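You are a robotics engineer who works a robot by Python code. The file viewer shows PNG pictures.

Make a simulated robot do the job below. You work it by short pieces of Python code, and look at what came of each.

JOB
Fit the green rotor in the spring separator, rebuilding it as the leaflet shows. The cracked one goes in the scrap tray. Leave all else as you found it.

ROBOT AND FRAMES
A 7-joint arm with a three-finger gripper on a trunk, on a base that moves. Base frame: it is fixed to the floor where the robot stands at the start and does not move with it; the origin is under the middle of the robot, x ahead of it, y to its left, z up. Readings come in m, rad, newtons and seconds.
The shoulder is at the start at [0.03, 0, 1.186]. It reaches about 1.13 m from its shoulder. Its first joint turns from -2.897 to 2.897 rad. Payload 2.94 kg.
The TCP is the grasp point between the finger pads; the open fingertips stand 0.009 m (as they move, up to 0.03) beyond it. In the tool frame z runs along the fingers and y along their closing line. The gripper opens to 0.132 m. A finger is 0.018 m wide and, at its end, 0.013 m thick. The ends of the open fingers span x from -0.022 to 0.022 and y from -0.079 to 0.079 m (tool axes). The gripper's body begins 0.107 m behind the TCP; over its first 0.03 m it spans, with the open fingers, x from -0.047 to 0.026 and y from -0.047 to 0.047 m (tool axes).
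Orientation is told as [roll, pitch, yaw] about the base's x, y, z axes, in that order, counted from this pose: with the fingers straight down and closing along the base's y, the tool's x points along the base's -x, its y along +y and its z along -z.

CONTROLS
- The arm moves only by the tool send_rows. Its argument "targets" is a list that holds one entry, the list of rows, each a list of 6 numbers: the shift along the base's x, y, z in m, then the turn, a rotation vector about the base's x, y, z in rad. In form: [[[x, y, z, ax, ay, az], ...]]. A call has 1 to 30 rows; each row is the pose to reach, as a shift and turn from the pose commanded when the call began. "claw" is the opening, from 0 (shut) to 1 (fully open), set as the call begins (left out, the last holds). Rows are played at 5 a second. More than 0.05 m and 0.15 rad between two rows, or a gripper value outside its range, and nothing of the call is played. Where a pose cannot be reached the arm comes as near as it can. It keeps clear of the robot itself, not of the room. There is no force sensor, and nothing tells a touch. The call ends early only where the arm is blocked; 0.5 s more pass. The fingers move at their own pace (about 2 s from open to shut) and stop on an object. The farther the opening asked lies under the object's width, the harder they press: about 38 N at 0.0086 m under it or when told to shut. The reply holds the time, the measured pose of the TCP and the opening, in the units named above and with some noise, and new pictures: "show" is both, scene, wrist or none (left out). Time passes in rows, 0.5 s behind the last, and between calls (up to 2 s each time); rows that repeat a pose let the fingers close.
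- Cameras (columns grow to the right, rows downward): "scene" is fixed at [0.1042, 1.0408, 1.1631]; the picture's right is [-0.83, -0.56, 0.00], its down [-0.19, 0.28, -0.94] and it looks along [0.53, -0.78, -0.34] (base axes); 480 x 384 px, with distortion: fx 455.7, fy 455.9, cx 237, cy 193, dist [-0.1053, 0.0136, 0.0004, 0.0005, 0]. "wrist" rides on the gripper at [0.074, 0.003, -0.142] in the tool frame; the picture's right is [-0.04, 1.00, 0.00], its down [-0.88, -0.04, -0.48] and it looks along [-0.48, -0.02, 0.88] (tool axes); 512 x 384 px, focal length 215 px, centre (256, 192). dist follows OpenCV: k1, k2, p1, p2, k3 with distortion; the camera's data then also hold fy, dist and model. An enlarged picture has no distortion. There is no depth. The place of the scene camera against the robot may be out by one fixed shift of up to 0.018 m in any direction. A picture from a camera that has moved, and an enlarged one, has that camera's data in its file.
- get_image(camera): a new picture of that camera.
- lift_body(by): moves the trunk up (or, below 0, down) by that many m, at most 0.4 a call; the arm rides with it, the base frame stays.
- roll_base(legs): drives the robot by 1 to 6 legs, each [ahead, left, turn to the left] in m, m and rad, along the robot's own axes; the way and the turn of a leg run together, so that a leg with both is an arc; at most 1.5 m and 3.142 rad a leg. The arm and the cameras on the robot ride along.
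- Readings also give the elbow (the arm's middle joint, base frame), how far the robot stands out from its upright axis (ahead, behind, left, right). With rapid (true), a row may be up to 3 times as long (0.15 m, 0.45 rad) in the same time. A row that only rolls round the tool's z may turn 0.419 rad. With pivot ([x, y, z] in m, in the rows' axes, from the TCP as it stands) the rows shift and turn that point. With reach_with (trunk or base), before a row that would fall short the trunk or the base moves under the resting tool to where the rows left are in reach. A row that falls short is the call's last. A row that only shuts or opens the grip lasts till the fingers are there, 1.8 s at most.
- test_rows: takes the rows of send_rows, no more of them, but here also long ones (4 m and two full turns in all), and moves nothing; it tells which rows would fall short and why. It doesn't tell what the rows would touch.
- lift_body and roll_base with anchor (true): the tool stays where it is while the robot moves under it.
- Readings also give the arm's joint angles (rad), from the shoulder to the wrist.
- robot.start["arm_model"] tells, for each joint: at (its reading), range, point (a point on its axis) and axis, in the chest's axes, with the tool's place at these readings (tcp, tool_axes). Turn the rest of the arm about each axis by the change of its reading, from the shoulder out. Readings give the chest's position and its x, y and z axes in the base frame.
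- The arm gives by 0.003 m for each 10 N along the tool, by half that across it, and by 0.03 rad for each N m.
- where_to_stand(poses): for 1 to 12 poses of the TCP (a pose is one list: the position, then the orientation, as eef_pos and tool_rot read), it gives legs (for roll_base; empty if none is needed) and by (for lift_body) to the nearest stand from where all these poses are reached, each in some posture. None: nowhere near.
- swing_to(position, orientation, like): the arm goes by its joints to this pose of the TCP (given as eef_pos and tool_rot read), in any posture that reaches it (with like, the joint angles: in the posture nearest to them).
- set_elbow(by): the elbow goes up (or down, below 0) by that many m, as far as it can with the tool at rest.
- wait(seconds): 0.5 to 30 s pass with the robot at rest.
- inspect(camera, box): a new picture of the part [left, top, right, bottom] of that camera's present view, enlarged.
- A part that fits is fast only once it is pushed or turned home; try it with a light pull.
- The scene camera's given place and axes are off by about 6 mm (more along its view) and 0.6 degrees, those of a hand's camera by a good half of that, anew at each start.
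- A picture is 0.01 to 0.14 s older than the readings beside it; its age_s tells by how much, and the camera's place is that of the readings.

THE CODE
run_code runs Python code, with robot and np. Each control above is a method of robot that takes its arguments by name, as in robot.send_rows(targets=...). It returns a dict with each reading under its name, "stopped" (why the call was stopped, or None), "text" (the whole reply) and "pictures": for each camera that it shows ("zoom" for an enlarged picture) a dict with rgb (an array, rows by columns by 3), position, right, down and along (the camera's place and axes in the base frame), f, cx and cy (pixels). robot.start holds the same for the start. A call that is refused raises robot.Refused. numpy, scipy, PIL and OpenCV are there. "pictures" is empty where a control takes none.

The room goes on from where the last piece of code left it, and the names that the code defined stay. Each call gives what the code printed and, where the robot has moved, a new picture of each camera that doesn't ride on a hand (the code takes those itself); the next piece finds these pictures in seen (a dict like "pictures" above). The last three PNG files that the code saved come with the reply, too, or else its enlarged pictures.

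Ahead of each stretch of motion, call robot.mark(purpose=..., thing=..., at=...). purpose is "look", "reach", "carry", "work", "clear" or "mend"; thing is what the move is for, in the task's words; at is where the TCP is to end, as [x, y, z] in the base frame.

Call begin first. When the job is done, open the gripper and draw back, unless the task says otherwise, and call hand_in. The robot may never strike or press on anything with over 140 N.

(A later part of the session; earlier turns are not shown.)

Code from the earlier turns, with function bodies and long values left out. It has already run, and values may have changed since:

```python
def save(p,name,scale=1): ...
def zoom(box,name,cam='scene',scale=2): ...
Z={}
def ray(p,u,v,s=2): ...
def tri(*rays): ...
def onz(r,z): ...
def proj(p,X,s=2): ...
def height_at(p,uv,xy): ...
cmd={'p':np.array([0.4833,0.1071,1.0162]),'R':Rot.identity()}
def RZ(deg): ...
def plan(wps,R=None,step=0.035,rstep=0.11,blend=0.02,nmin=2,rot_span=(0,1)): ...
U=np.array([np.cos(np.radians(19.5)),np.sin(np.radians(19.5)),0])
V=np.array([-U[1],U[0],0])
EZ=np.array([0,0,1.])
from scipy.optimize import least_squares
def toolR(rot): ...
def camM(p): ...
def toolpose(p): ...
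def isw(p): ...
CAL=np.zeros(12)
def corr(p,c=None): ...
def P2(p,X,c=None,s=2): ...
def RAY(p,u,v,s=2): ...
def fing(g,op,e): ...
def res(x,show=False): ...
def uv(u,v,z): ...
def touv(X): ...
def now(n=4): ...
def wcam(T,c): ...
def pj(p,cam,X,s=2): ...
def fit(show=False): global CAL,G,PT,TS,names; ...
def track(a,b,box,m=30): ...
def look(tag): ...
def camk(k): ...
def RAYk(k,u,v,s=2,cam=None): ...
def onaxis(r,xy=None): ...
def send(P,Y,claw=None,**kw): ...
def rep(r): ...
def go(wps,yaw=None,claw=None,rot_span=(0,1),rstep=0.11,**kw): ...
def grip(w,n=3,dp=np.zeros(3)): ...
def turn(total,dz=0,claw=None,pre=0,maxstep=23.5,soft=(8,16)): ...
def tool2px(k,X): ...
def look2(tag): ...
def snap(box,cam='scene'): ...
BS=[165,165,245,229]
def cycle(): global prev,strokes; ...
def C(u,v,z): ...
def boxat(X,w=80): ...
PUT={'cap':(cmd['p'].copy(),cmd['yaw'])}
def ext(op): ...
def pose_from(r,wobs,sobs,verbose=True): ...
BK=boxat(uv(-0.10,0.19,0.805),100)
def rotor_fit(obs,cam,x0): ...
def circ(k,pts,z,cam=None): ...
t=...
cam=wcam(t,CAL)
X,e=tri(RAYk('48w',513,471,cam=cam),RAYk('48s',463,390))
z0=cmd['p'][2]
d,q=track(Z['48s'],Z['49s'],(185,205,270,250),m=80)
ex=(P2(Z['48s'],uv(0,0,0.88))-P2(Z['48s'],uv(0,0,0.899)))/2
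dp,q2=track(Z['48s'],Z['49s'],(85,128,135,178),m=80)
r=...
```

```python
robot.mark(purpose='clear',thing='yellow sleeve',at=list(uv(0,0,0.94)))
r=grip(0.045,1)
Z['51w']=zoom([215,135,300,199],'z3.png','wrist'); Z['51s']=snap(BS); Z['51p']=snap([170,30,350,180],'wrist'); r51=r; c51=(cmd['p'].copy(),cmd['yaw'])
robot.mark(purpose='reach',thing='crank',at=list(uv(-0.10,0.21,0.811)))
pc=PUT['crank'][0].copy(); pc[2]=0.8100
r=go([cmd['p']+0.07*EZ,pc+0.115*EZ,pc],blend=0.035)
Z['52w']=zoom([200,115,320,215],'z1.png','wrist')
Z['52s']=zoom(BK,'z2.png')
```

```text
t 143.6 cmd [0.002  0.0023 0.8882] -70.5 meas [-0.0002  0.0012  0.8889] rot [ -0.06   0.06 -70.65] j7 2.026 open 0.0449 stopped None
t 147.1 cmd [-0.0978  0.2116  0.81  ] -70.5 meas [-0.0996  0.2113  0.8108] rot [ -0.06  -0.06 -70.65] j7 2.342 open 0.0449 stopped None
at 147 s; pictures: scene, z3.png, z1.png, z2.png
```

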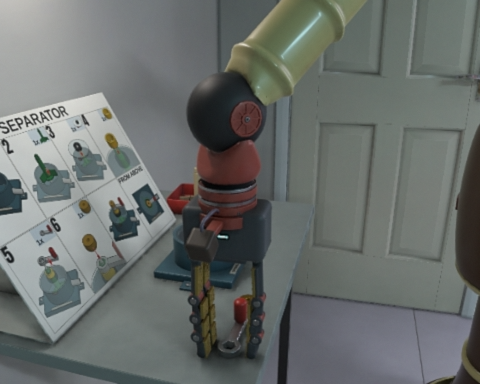

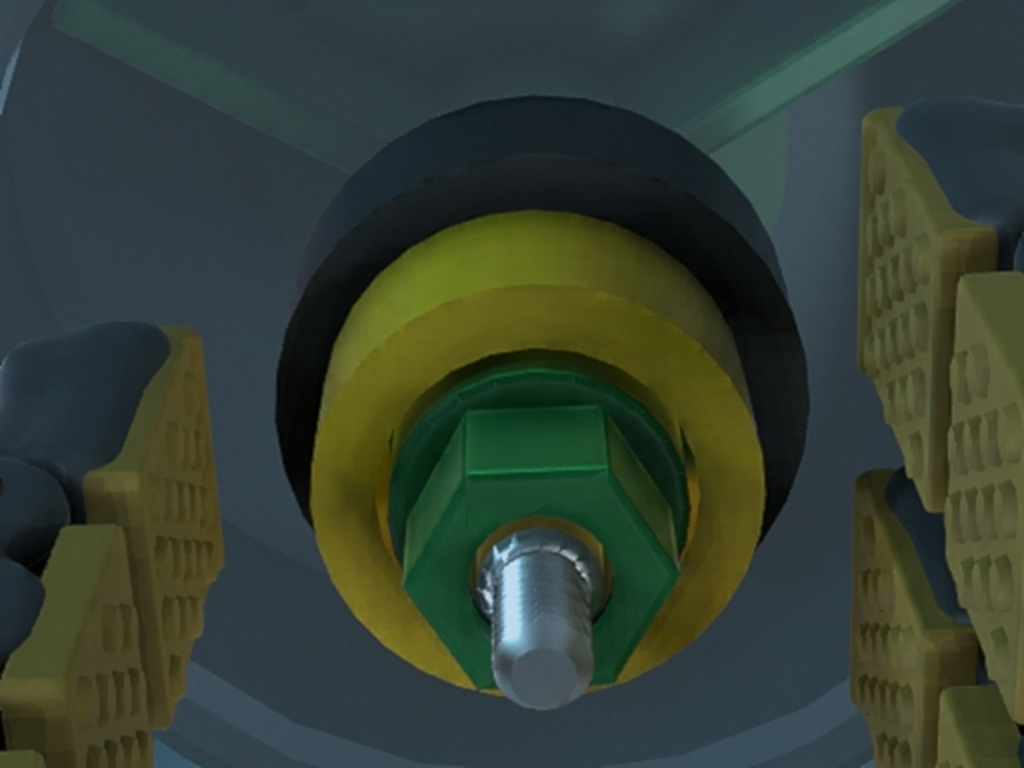

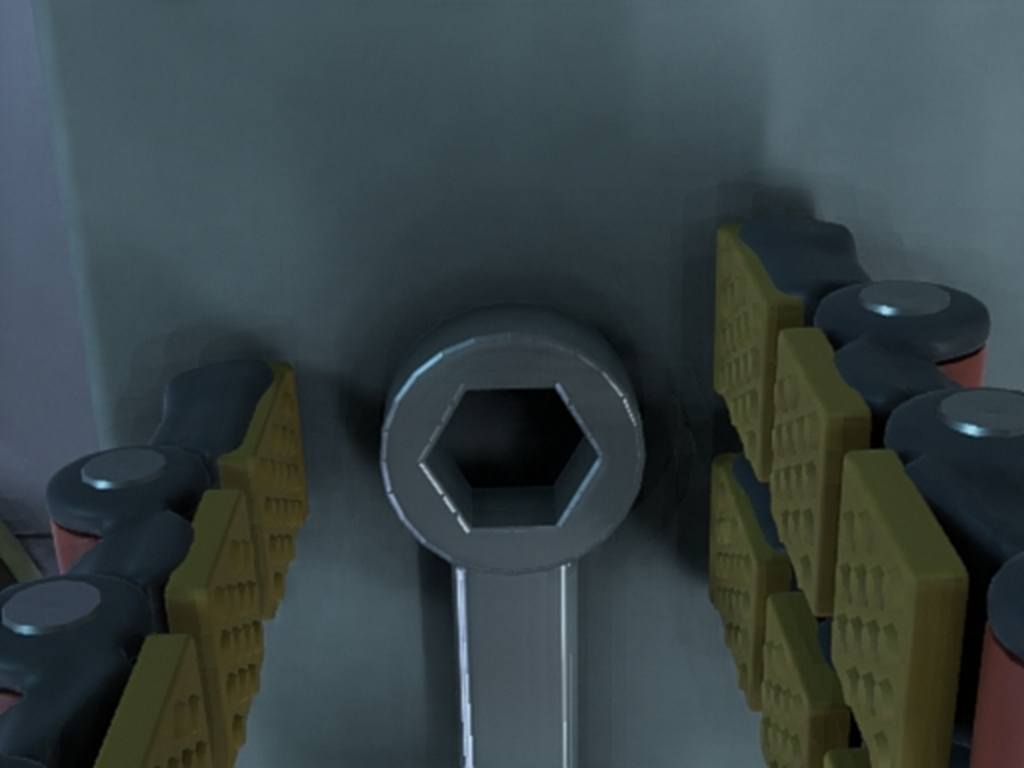

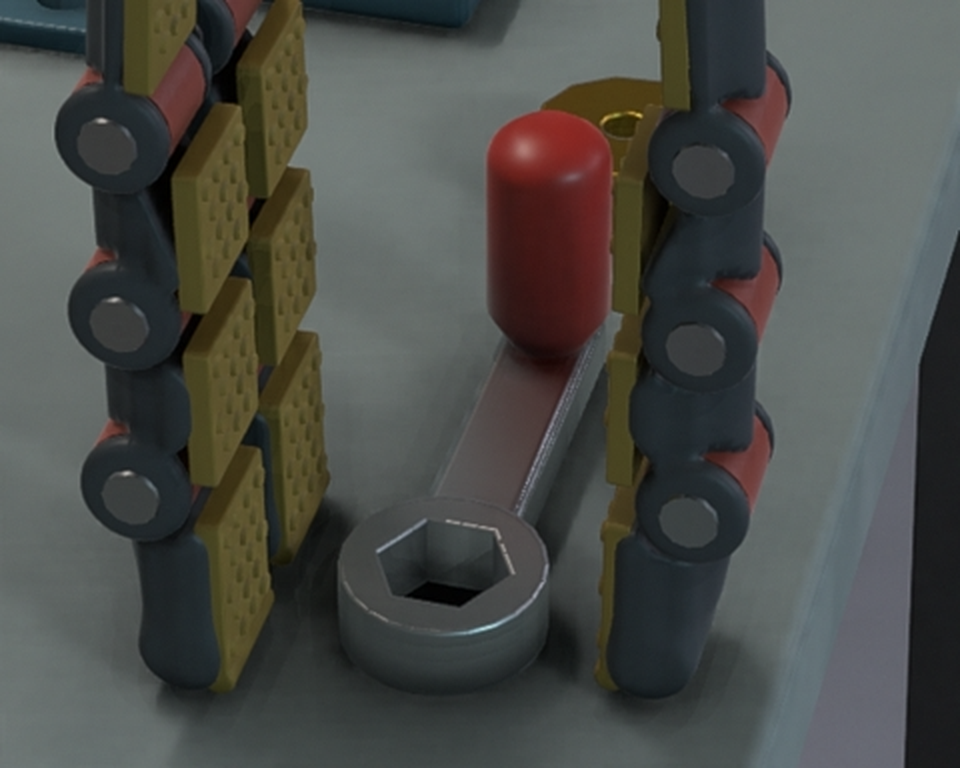

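```python
r=grip(0.012,1,dp=-0.0004*U+0.0007*V)
Z['53w']=snap([200,115,320,215],'wrist'); Z['53s']=snap(BK)
robot.mark(purpose='carry',thing='crank',at=list(uv(0,0,0.9045)))
r=go([cmd['p']+0.145*EZ,C(0,0,0.96),C(0,0.0003,0.920)],blend=0.035)
look('54')
```

```text
t 148.2 cmd [-0.0982  0.2123  0.81  ] -70.5 meas [-0.0998  0.2108  0.8118] rot [ -0.17  -0.06 -70.65] j7 2.342 open 0.0264 stopped None
t 151.7 cmd [0.0022 0.0019 0.9192] -70.5 meas [0.0001 0.0005 0.9202] rot [ -0.17  -0.06 -70.53] j7 2.026 open 0.0264 stopped None
at 152 s; pictures: scene, z1.png, z3.png, z2.png
```

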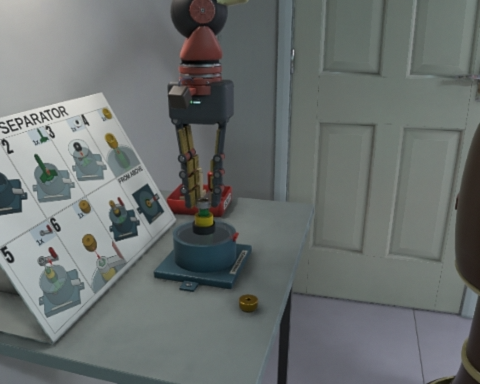

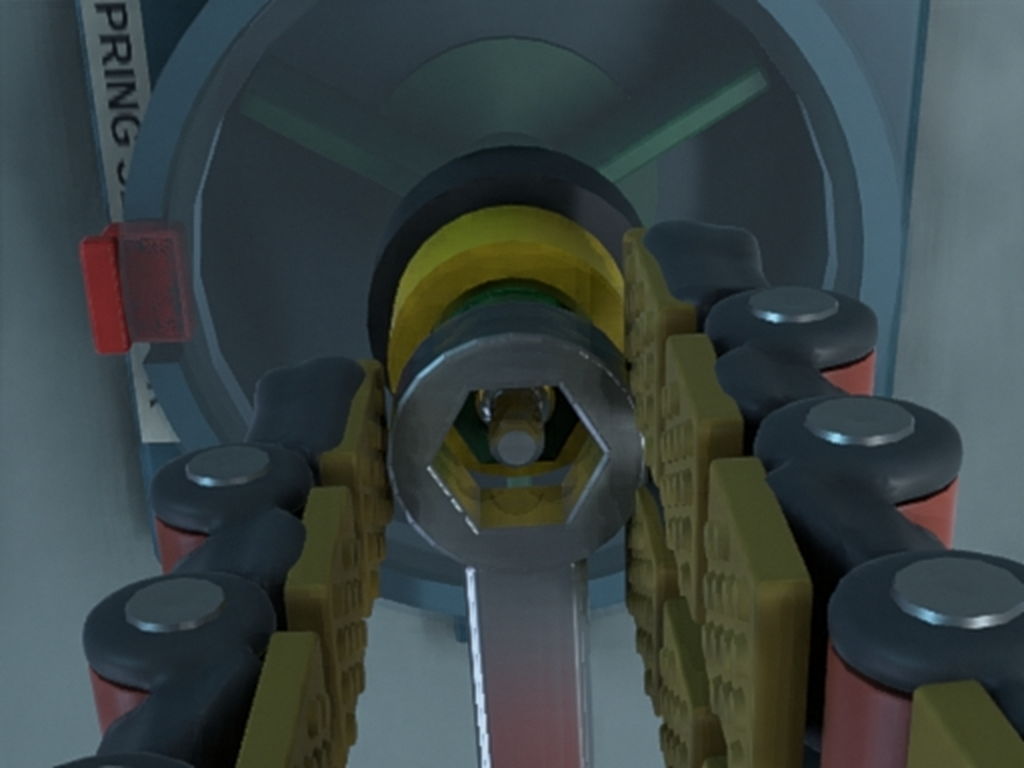

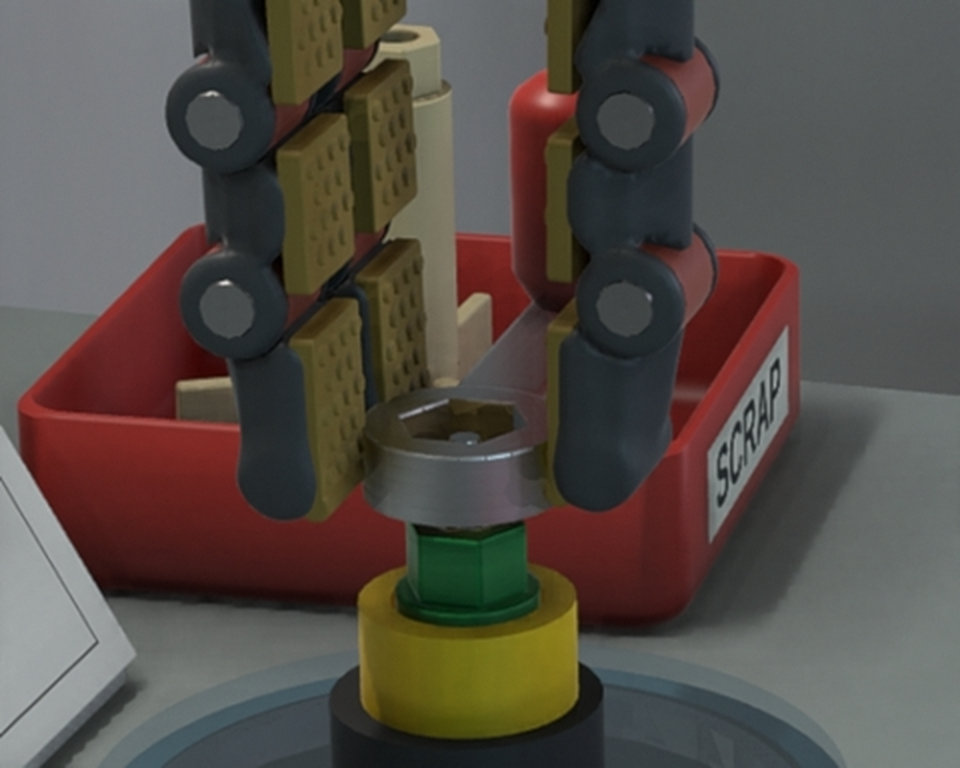

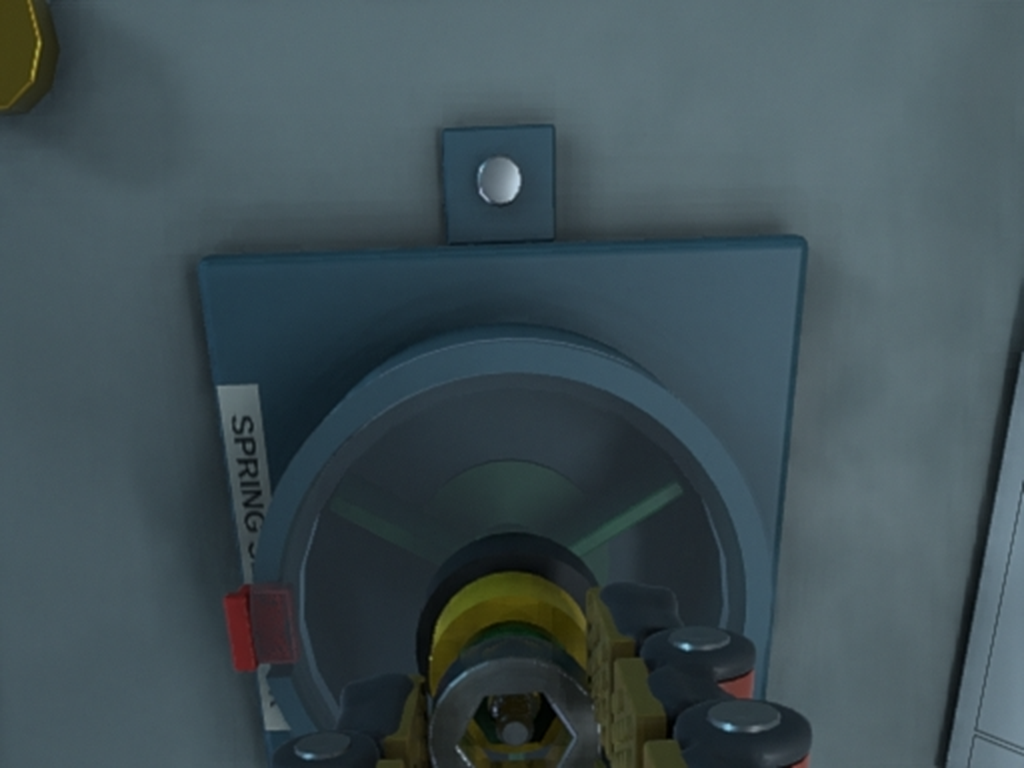

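```python
t=pose_from(r,[('pFL','54p',204,260),('pBL','54p',802,240),('bolt','54p',499,180),('stud','54w',516,446)],[('nd','54s',226,309),('td','54s',625,307),('nm','54s',214,120),('tm','54s',625,119)])
cam=wcam(t,CAL)
X,e=tri(RAYk('54w',517,456,cam=cam),RAYk('54s',463,422)); print('hub top',touv(X),e)
def hexfit(k,pts,z,cam):
    H=np.array([touv(onz(RAYk(k,*p,cam=cam),z))[:2] for p in pts])
    best=None
    def res(x):
        a=np.arctan2(H[:,1]-x[1],H[:,0]-x[0]); n=np.round((a-x[3])/(np.pi/3)); b=x[3]+n*np.pi/3
        return (H-(x[:2]+x[2]*np.c_[np.cos(b),np.sin(b)])).ravel()
    s=least_squares(res,[0,0,0.009,0],x_scale=0.001); print('hex c',s.x[:2]*1000,'r',s.x[2]*1000,'yaw',np.degrees(s.x[3]),'res',(s.fun*1000).round(2)); return s.x
hc=hexfit('54w',[(427,465),(469,389),(561,383),(609,451),(568,525),(476,531)],X[2],cam)
print(circ('54w',[(388,455),(645,448),(517,333),(520,572)],X[2],cam))
arm=np.array([touv(onz(RAYk('54w',*p,cam=cam),X[2]-0.002)) for p in [((466+586)/2,570),((479+594)/2,765)]]); print('arm',arm,np.degrees(np.arctan2(*(arm[1]-arm[0])[1::-1])))
# rotor hex from the earlier view
keep=cmd['p'].copy(); cmd['p']=c51[0]
t51=pose_from(r51,[('stud','51w',543,676)],[]); cmd['p']=keep
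hr=hexfit('51w',[(404,586),(467,473),(608,468),(679,571),(616,683),(477,689)],0.8838,wcam(t51,CAL))
print('blade A',touv(onz(RAYk('54w',762,80,cam=cam),0.8195)), np.degrees(np.arctan2(*touv(onz(RAYk('54w',762,80,cam=cam),0.8195))[1::-1])))
Xk,e=tri(RAYk('52s',550,150),RAYk('52s',550,150.01)) if False else (None,None)
print('knob top z', touv(onaxis(RAYk('54s',571,72),uv(0.001,-0.054,0)[:2])), 'orig',touv(onaxis(RAYk('s2',588,171),uv(-0.001,-0.054,0)[:2])))
```

```text
true uvz [-0.0009 -0.0003  0.9205] rpy [ -0.15  -0.12 -70.51] res [-1.7  0.5  1.3  0.5  0.2  0.3 -0.1 -0.5 -1.  -0.6  1.1  0.2 -1.6 -0.2
  2.   0.4]
hub top [ 0.0001 -0.0005  0.8971] [9.116383362438815e-05, 9.116383362418023e-05]
hex c [ 0.1427 -0.7938] r 9.580761793709172 yaw 1.3866769013868367 res [-0.11 -0.12  0.17 -0.11  0.1  -0.09  0.    0.22  0.11  0.09 -0.27  0.02]
[-0.     -0.0006  0.0137]
arm [[ 0.0005 -0.0153  0.8951]
 [ 0.0009 -0.0416  0.8951]] -89.10534037735331
true uvz [-0.0002 -0.0001  0.8895] rpy [ -0.    0.  -70.5] res [0. 0.]
hex c [0.0351 0.4398] r 8.521823996588923 yaw 0.38374008356794603 res [ 0.04  0.01  0.08  0.01  0.03 -0.08 -0.1   0.19  0.09 -0.07 -0.13 -0.06]
blade A [0.0361 0.0206 0.8195] 29.637087896652126
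knob top z [ 0.001  -0.054   0.9307] orig [-0.0013 -0.0541  0.9161]
at 152 s; pictures: none, as the robot has not moved
```

```python
p=cmd['p']+0.001*V; y=cmd['yaw']-0.8
r=send([p-0.001*EZ,p-0.003*EZ,p-0.006*EZ,p-0.009*EZ,p-0.012*EZ,p-0.0145*EZ],[y]*6)
look2('55')
```

```text
t 153.0 cmd [0.0022 0.0029 0.9047] -71.3 meas [0.0017 0.0023 0.9157] rot [ -0.17   0.06 -71.1 ] j7 2.035 open 0.0264 stopped None
at 153 s; pictures: scene, z1.png, z3.png
```

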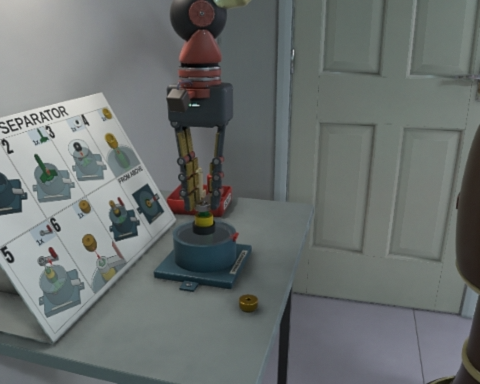

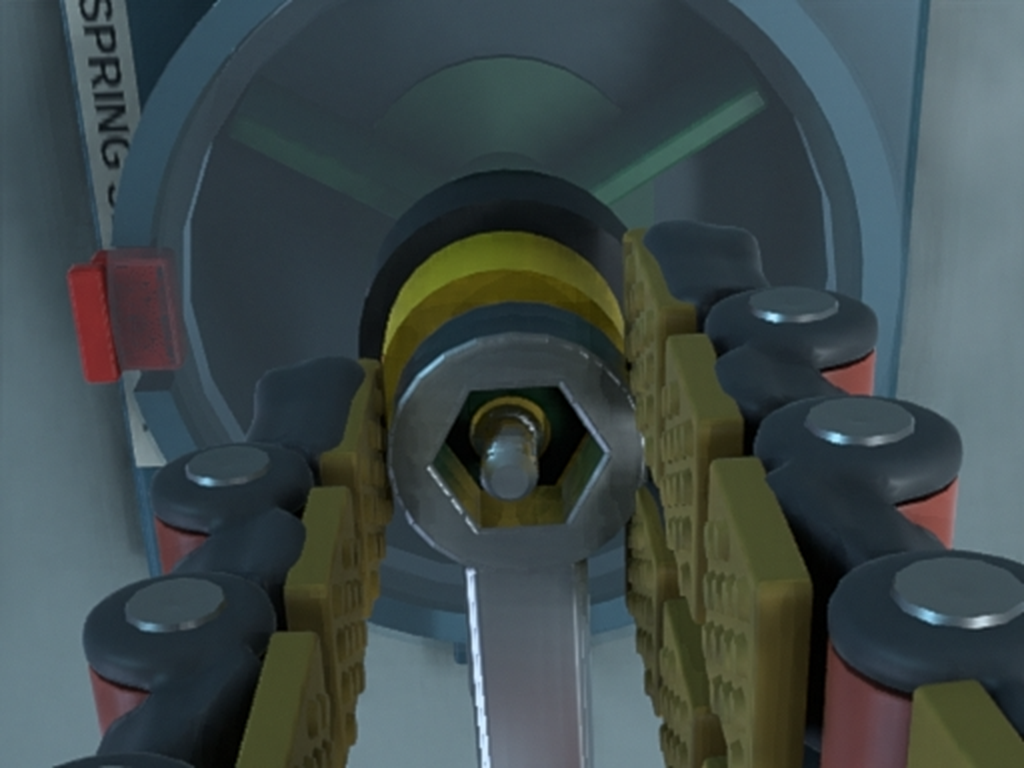

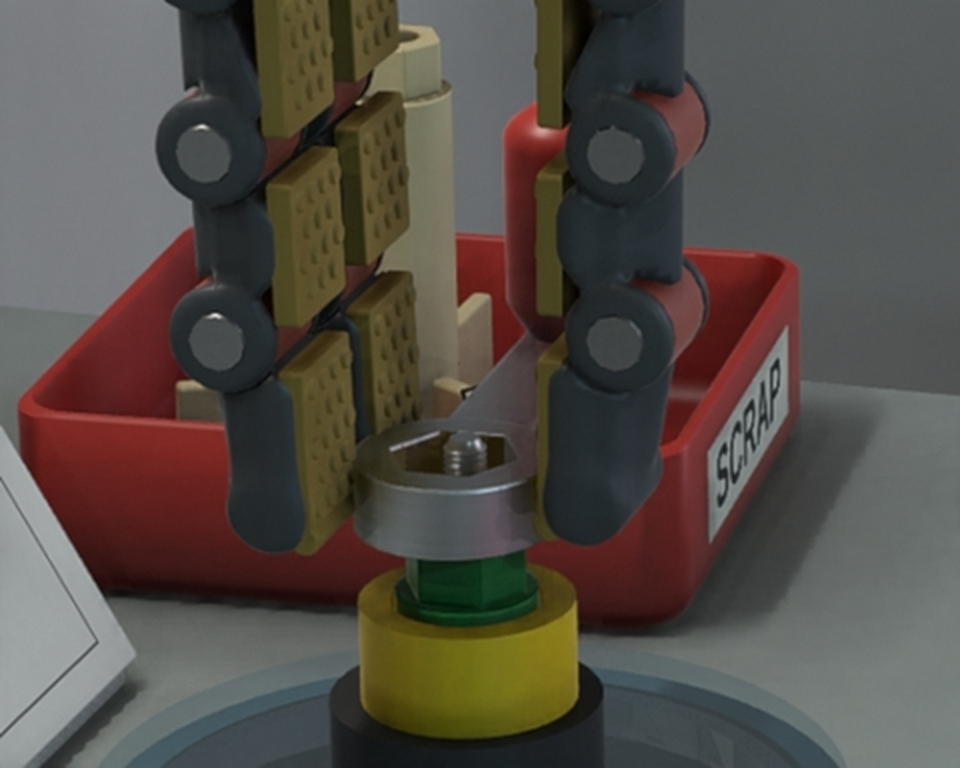

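```python
keep=cmd['p'].copy(); cmd['p']=keep+0.010*EZ
Z['55p']=zoom([170,30,350,180],'z2.png','wrist')
t=pose_from(r,[('stud','55w',509,480),('tab','55w',94,323)],[('nd','55s',216,342),('td','55s',614,342),('nm','55s',204,154),('tm','55s',615,154)]); cmd['p']=keep
cam=wcam(t,CAL)
X,e=tri(RAYk('55w',517,456,cam=cam),RAYk('55s',454,455)); print('hub top',touv(X),e)
hc=hexfit('55w',[(428,465),(469,389),(561,383),(610,451),(568,525),(476,531)],X[2],cam)
Z['55z']=zoom([215,135,300,199],'z1.png','wrist')
```

```text
true uvz [-0.0001  0.0016  0.9162] rpy [ -0.18  -0.14 -71.12] res [ 0.5 -1.4 -0.5  1.4 -1.2 -0.2  1.1  0.2 -1.8 -0.1  1.5  0.6]
hub top [0.0009 0.0014 0.8929] [8.592908234974606e-05, 8.592908234961001e-05]
hex c [0.945  1.0694] r 9.577203820177589 yaw 0.7873037696091426 res [-0.04 -0.12  0.13 -0.11  0.07 -0.09  0.08  0.21  0.07  0.09 -0.31  0.02]
at 153 s; pictures: z2.png, z1.png
```

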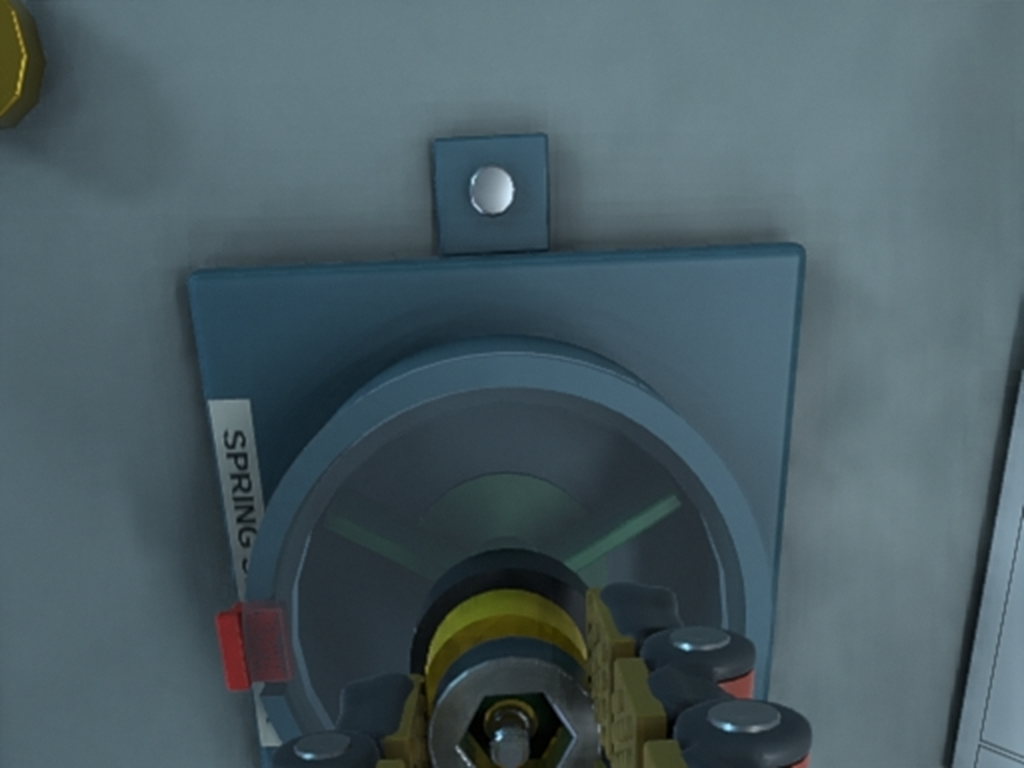

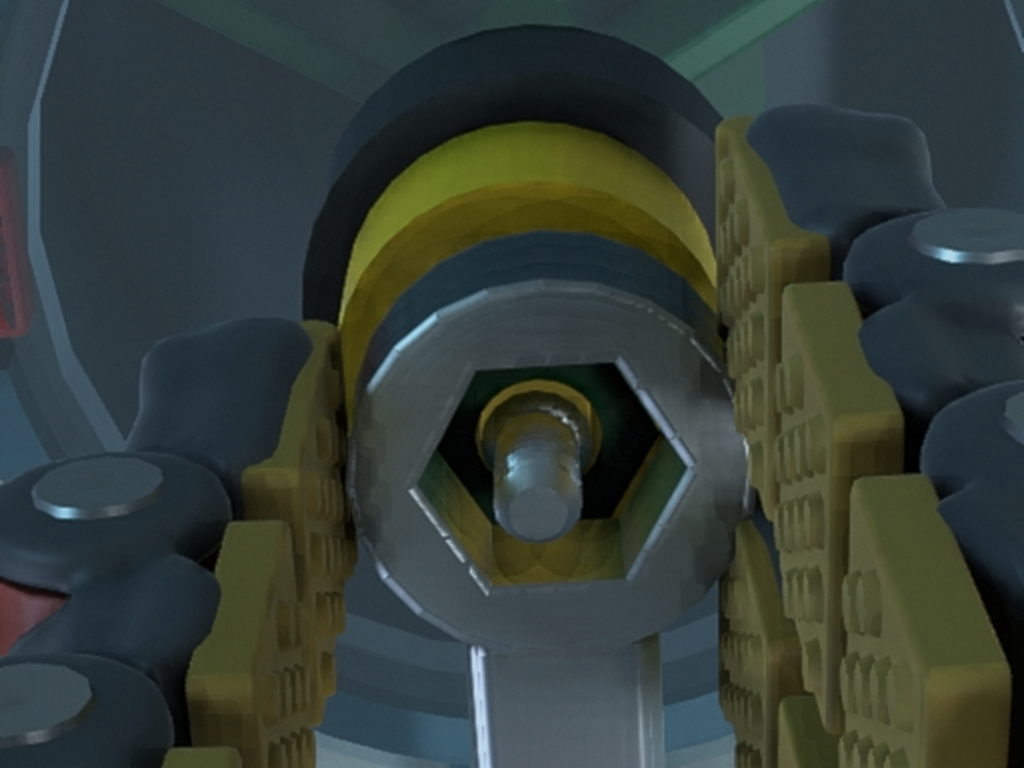

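```python
robot.mark(purpose='mend',thing='crank',at=list(uv(0,0,0.9055)))
p=cmd['p'].copy(); p[2]=0.9132; p2=p-0.0012*U-0.001*V
r=send([p-0.003*EZ,p,(p+p2)/2,p2],[cmd['yaw']]*4)
look2('56')
print(track(Z['55s'],Z['56s'],(180,220,262,275),m=40))
```

```text
t 154.1 cmd [0.001  0.0019 0.9132] -71.3 meas [0.     0.0004 0.9137] rot [ -0.29  -0.06 -71.1 ] j7 2.033 open 0.0264 stopped None
(array([2.0539, 2.135 ]), np.float32(0.80762637))
at 154 s; pictures: scene, z1.png, z3.png
```

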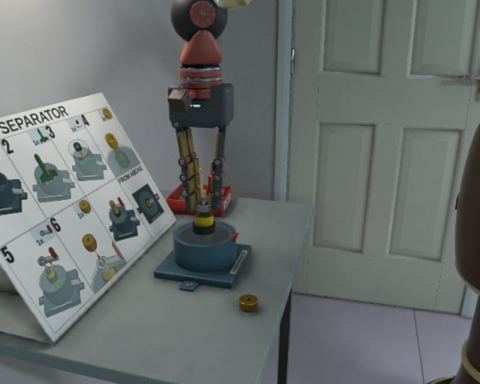

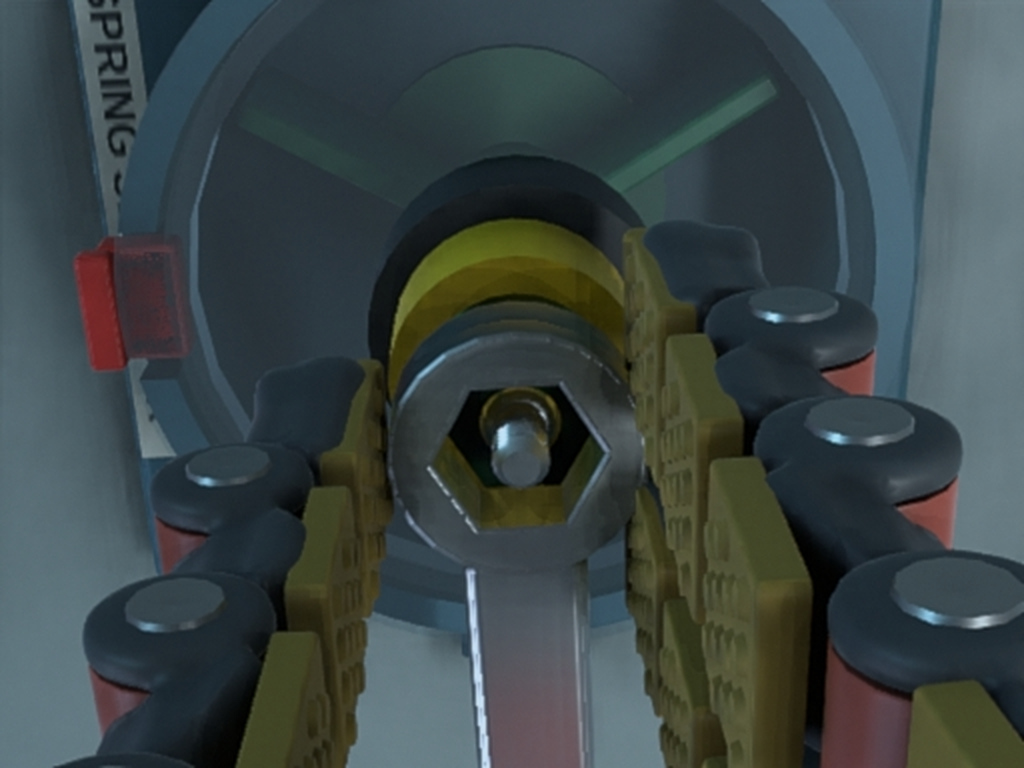

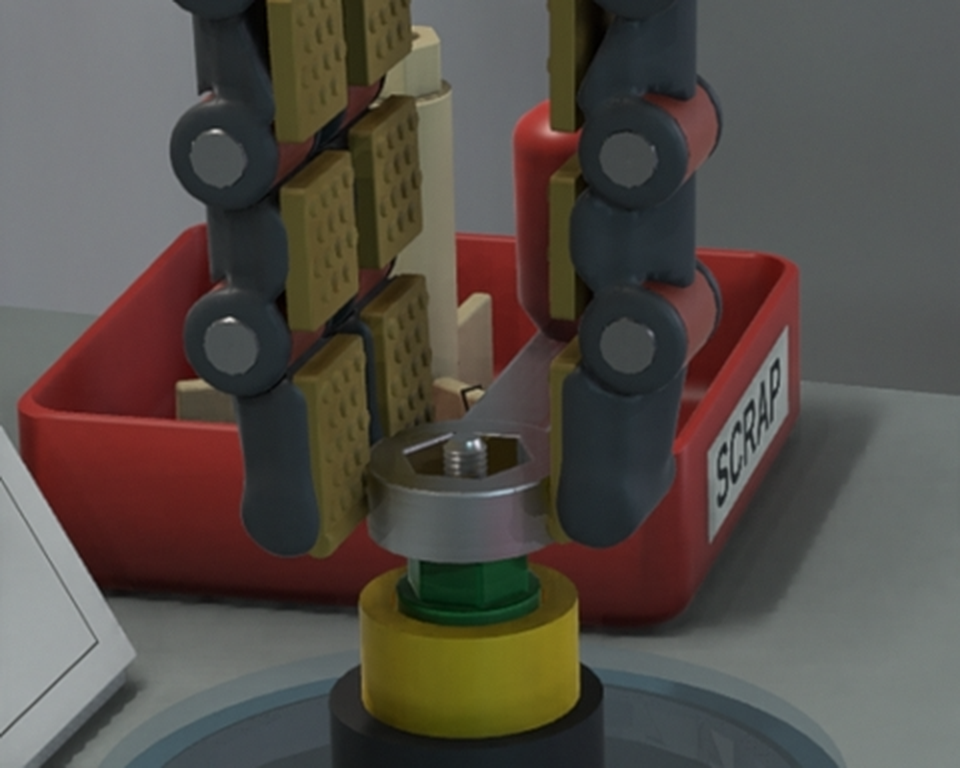

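```python
t=pose_from(r,[('stud','56w',521,467),('tab','56w',101,310)],[('nd','56s',231,345),('td','56s',627,346),('nm','56s',218,157),('tm','56s',628,158)])
cam=wcam(t,CAL)
X,e=tri(RAYk('56w',517,456,cam=cam),RAYk('56s',468,457)); print('hub top',touv(X),e)
hc=hexfit('56w',[(428,465),(469,389),(561,383),(610,451),(568,525),(476,531)],X[2],cam)
print('rotor bore',circ('56w',[(481,422),(561,421),(520,388)],0.8836,cam))
Z['56z']=zoom([215,135,300,199],'z1.png','wrist')
```

```text
true uvz [-0.0014 -0.0003  0.9153] rpy [ -0.25  -0.21 -71.1 ] res [ 0.5 -1.5 -0.8  1.9 -1.3 -0.1  1.4 -0.3 -1.6  0.3  1.8  0.3]
hub top [-0.0005 -0.0005  0.8921] [6.980823917115186e-05, 6.980823917123698e-05]
hex c [-0.3813 -0.7708] r 9.574238104185078 yaw 0.8237792400371964 res [-0.04 -0.12  0.14 -0.11  0.07 -0.09  0.07  0.22  0.07  0.09 -0.31  0.02]
rotor bore [-0.     -0.0007  0.0044]
at 154 s; pictures: z1.png
```

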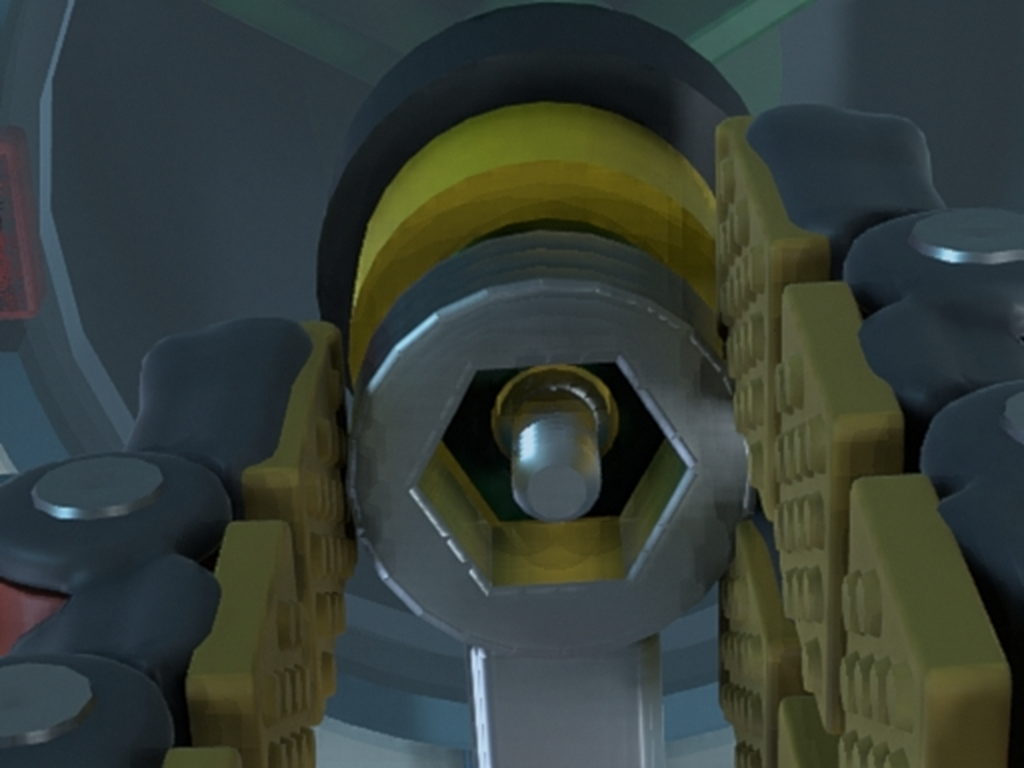

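```python
robot.mark(purpose='carry',thing='crank',at=list(uv(0,0,0.906)))
r=go([cmd['p']+0.0002*U+0.0002*V-0.004*EZ],step=0.003)
Z['57s']=snap(BS)
d,q=track(Z['56s'],Z['57s'],(95,150,140,195),m=40); print('finger down mm',d[1]*0.285,q)
if d[1]*0.285>2.5:
    p=cmd['p'].copy(); p[2]=0.9040
    r=go([p],step=0.003)
look2('58')
```

```text
t 155.0 cmd [0.0012 0.0021 0.9092] -71.3 meas [0.0001 0.0009 0.9108] rot [ -0.29  -0.06 -70.99] j7 2.035 open 0.0264 stopped None
finger down mm 3.3973963293805713 0.86930585
t 155.9 cmd [0.0012 0.0021 0.904 ] -71.3 meas [-0.0008  0.0005  0.9045] rot [ -0.29  -0.06 -71.1 ] j7 2.035 open 0.0264 stopped None
at 156 s; pictures: scene, z1.png, z3.png
```

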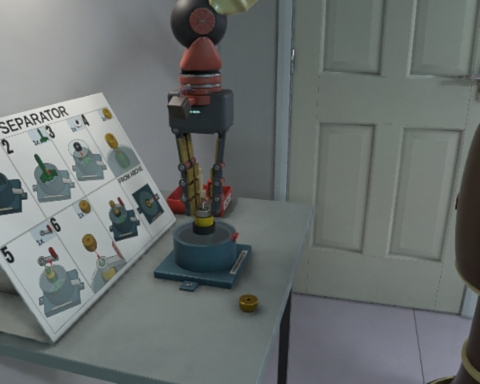

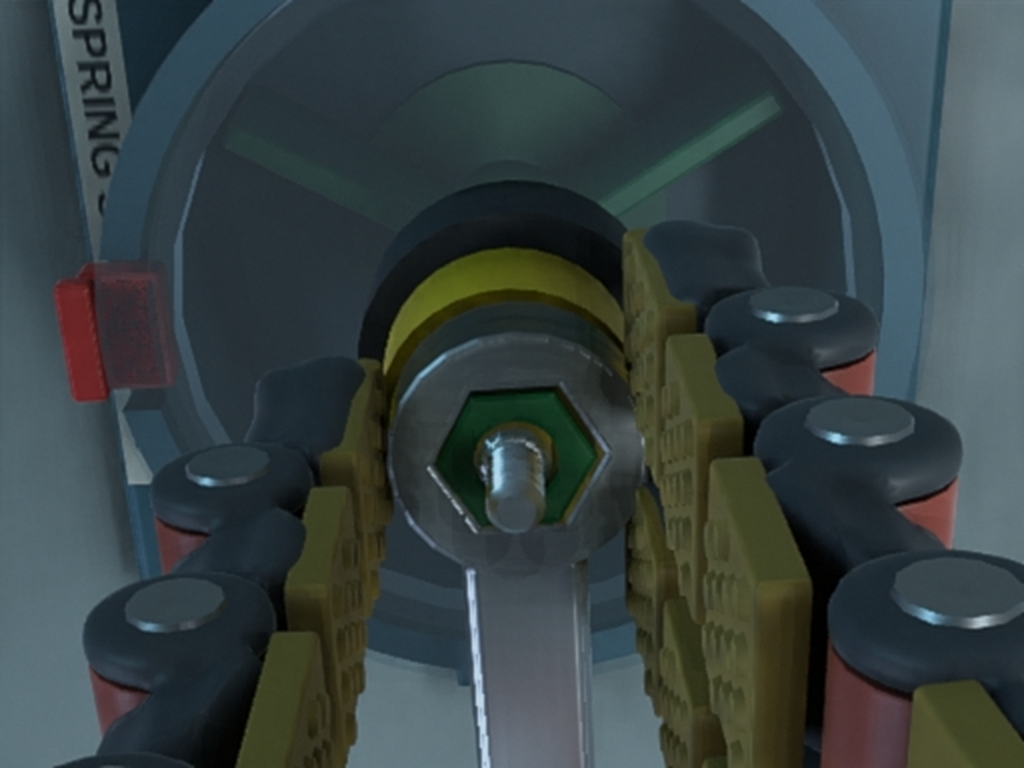

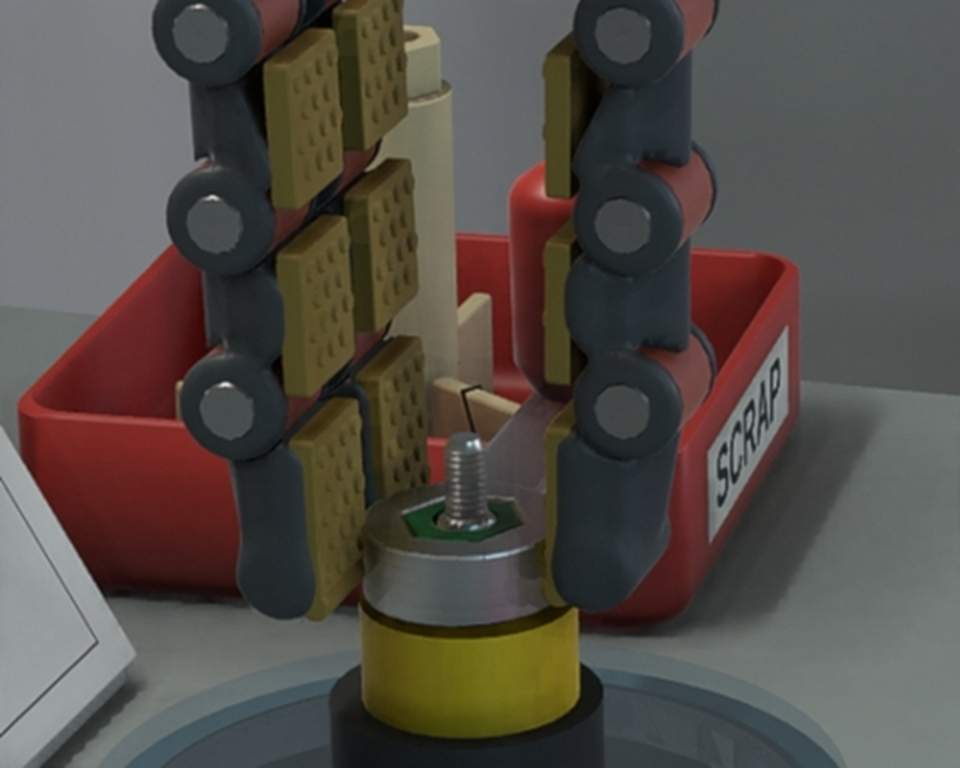

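```python
robot.mark(purpose='clear',thing='crank',at=list(uv(0,0,0.955)))
r=grip(0.044,1)
robot.mark(purpose='reach',thing='brass cap',at=list(uv(-0.10,0.11,0.8125)))
pn=PUT['cap'][0]-0.0008*EZ
r=go([cmd['p']+0.062*EZ,pn+0.13*EZ,pn],yaw=74.5,rot_span=(0.17,0.92),rstep=0.13,blend=0.035)
Z['59w']=zoom([200,115,320,215],'z1.png','wrist')
Z['59s']=zoom(boxat(uv(-0.10,0.11,0.80)),'z2.png')
Z['59t']=zoom(BS,'z3.png')
```

```text
t 156.9 cmd [0.0012 0.0021 0.904 ] -71.3 meas [-0.0001 -0.0001  0.905 ] rot [  0.29   0.06 -71.1 ] j7 2.037 open 0.0441 stopped None
t 163.1 cmd [-0.0978  0.1116  0.8117] 74.5 meas [-0.0991  0.11    0.8126] rot [-0.11  0.23 74.31] j7 -0.288 open 0.0441 stopped None
at 163 s; pictures: scene, z1.png, z2.png, z3.png
```

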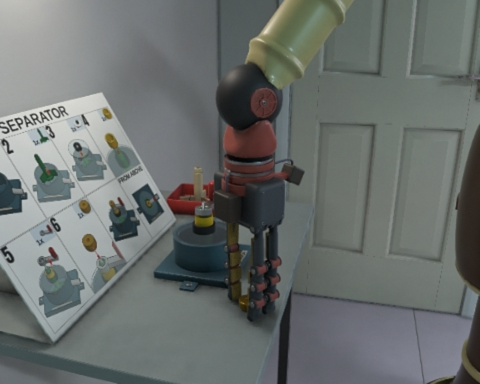

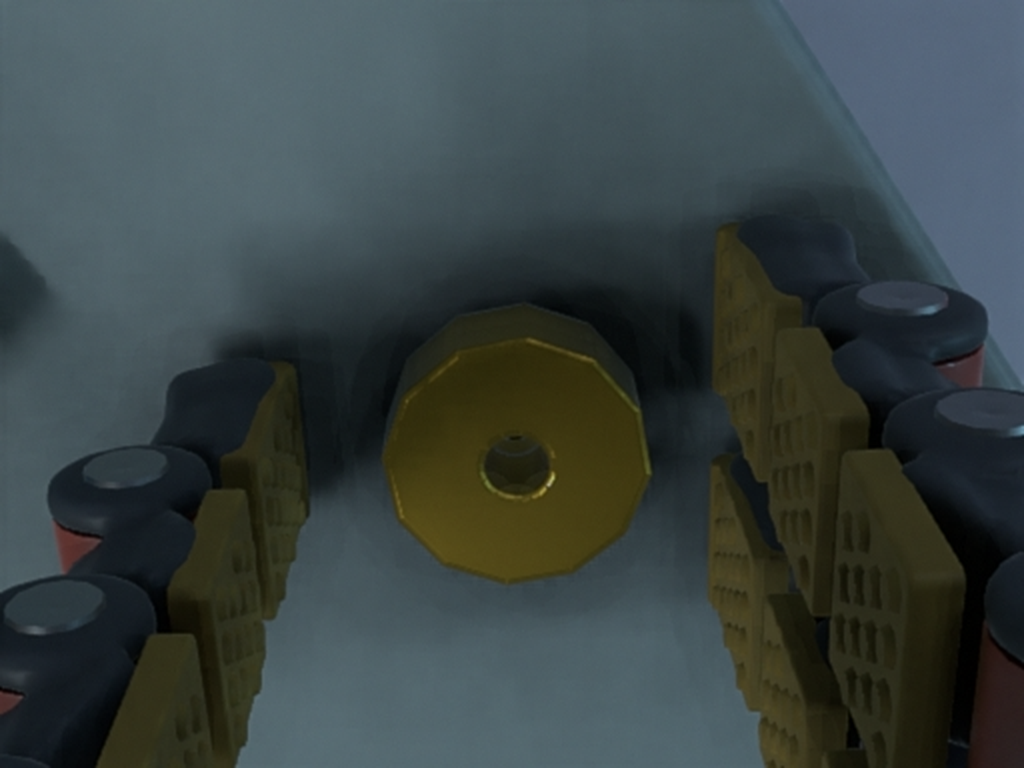

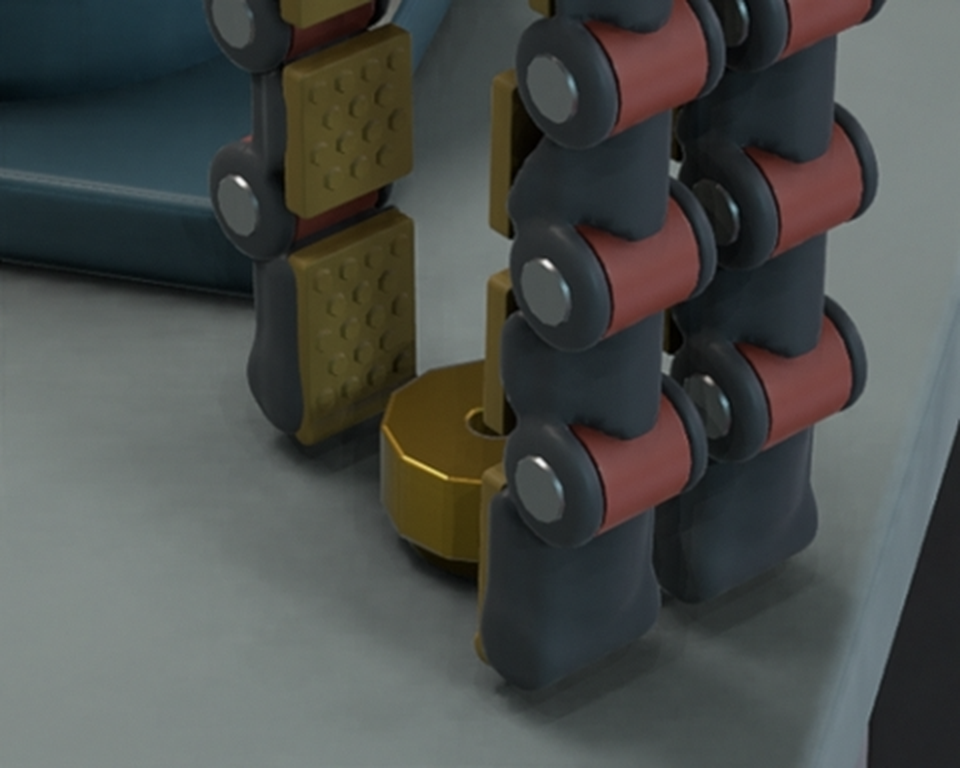

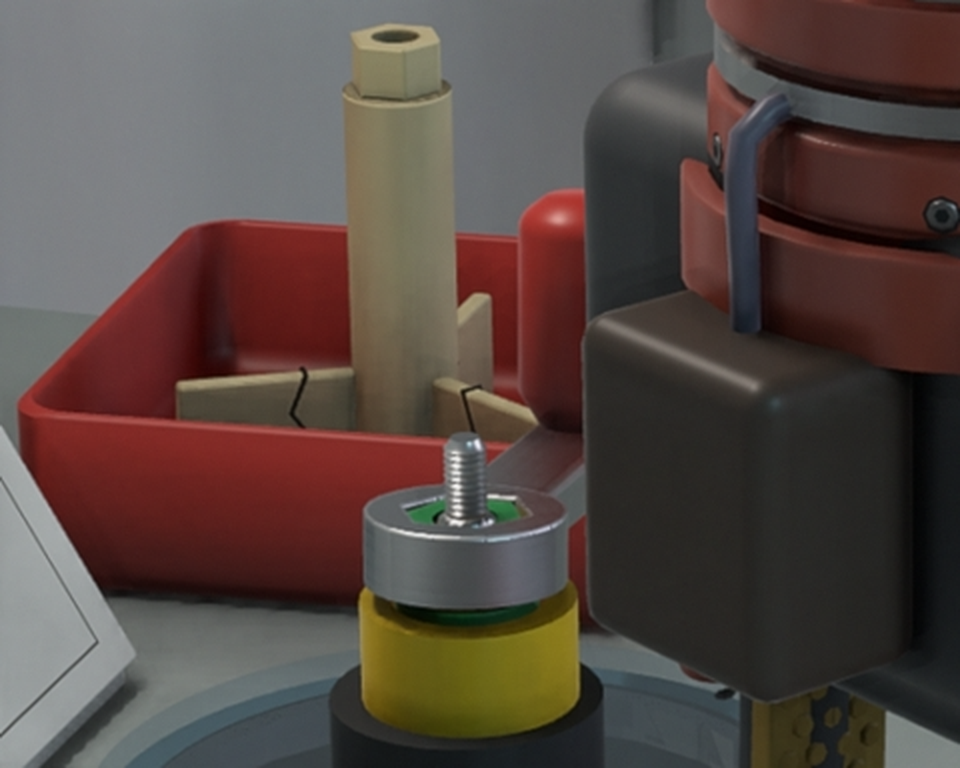

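```python
def tx(y): return -np.array([np.cos(np.radians(y)),np.sin(np.radians(y)),0])
def tyv(y): return np.array([-np.sin(np.radians(y)),np.cos(np.radians(y)),0])
r=grip(0.012,1,dp=0.0008*tx(74.5)+0.0003*tyv(74.5))
robot.mark(purpose='carry',thing='brass cap',at=list(uv(0,0,0.921)))
r=go([cmd['p']+0.14*EZ,C(0,0,0.962),C(0,0,0.932)],yaw=214.5,rot_span=(0.1,0.85),rstep=0.13,blend=0.03)
look('60')
```

```text
t 164.5 cmd [-0.0985  0.1111  0.8117] 74.5 meas [-0.0985  0.1107  0.8126] rot [-0.06  0.23 74.31] j7 -0.286 open 0.0262 stopped None
t 170.6 cmd [0.0022 0.0016 0.9312] 214.5 meas [ 0.0019 -0.0006  0.9321] rot [   0.     -0.29 -145.36] j7 -2.951 open 0.0262 stopped None
at 171 s; pictures: scene, z1.png, z3.png, z2.png
```

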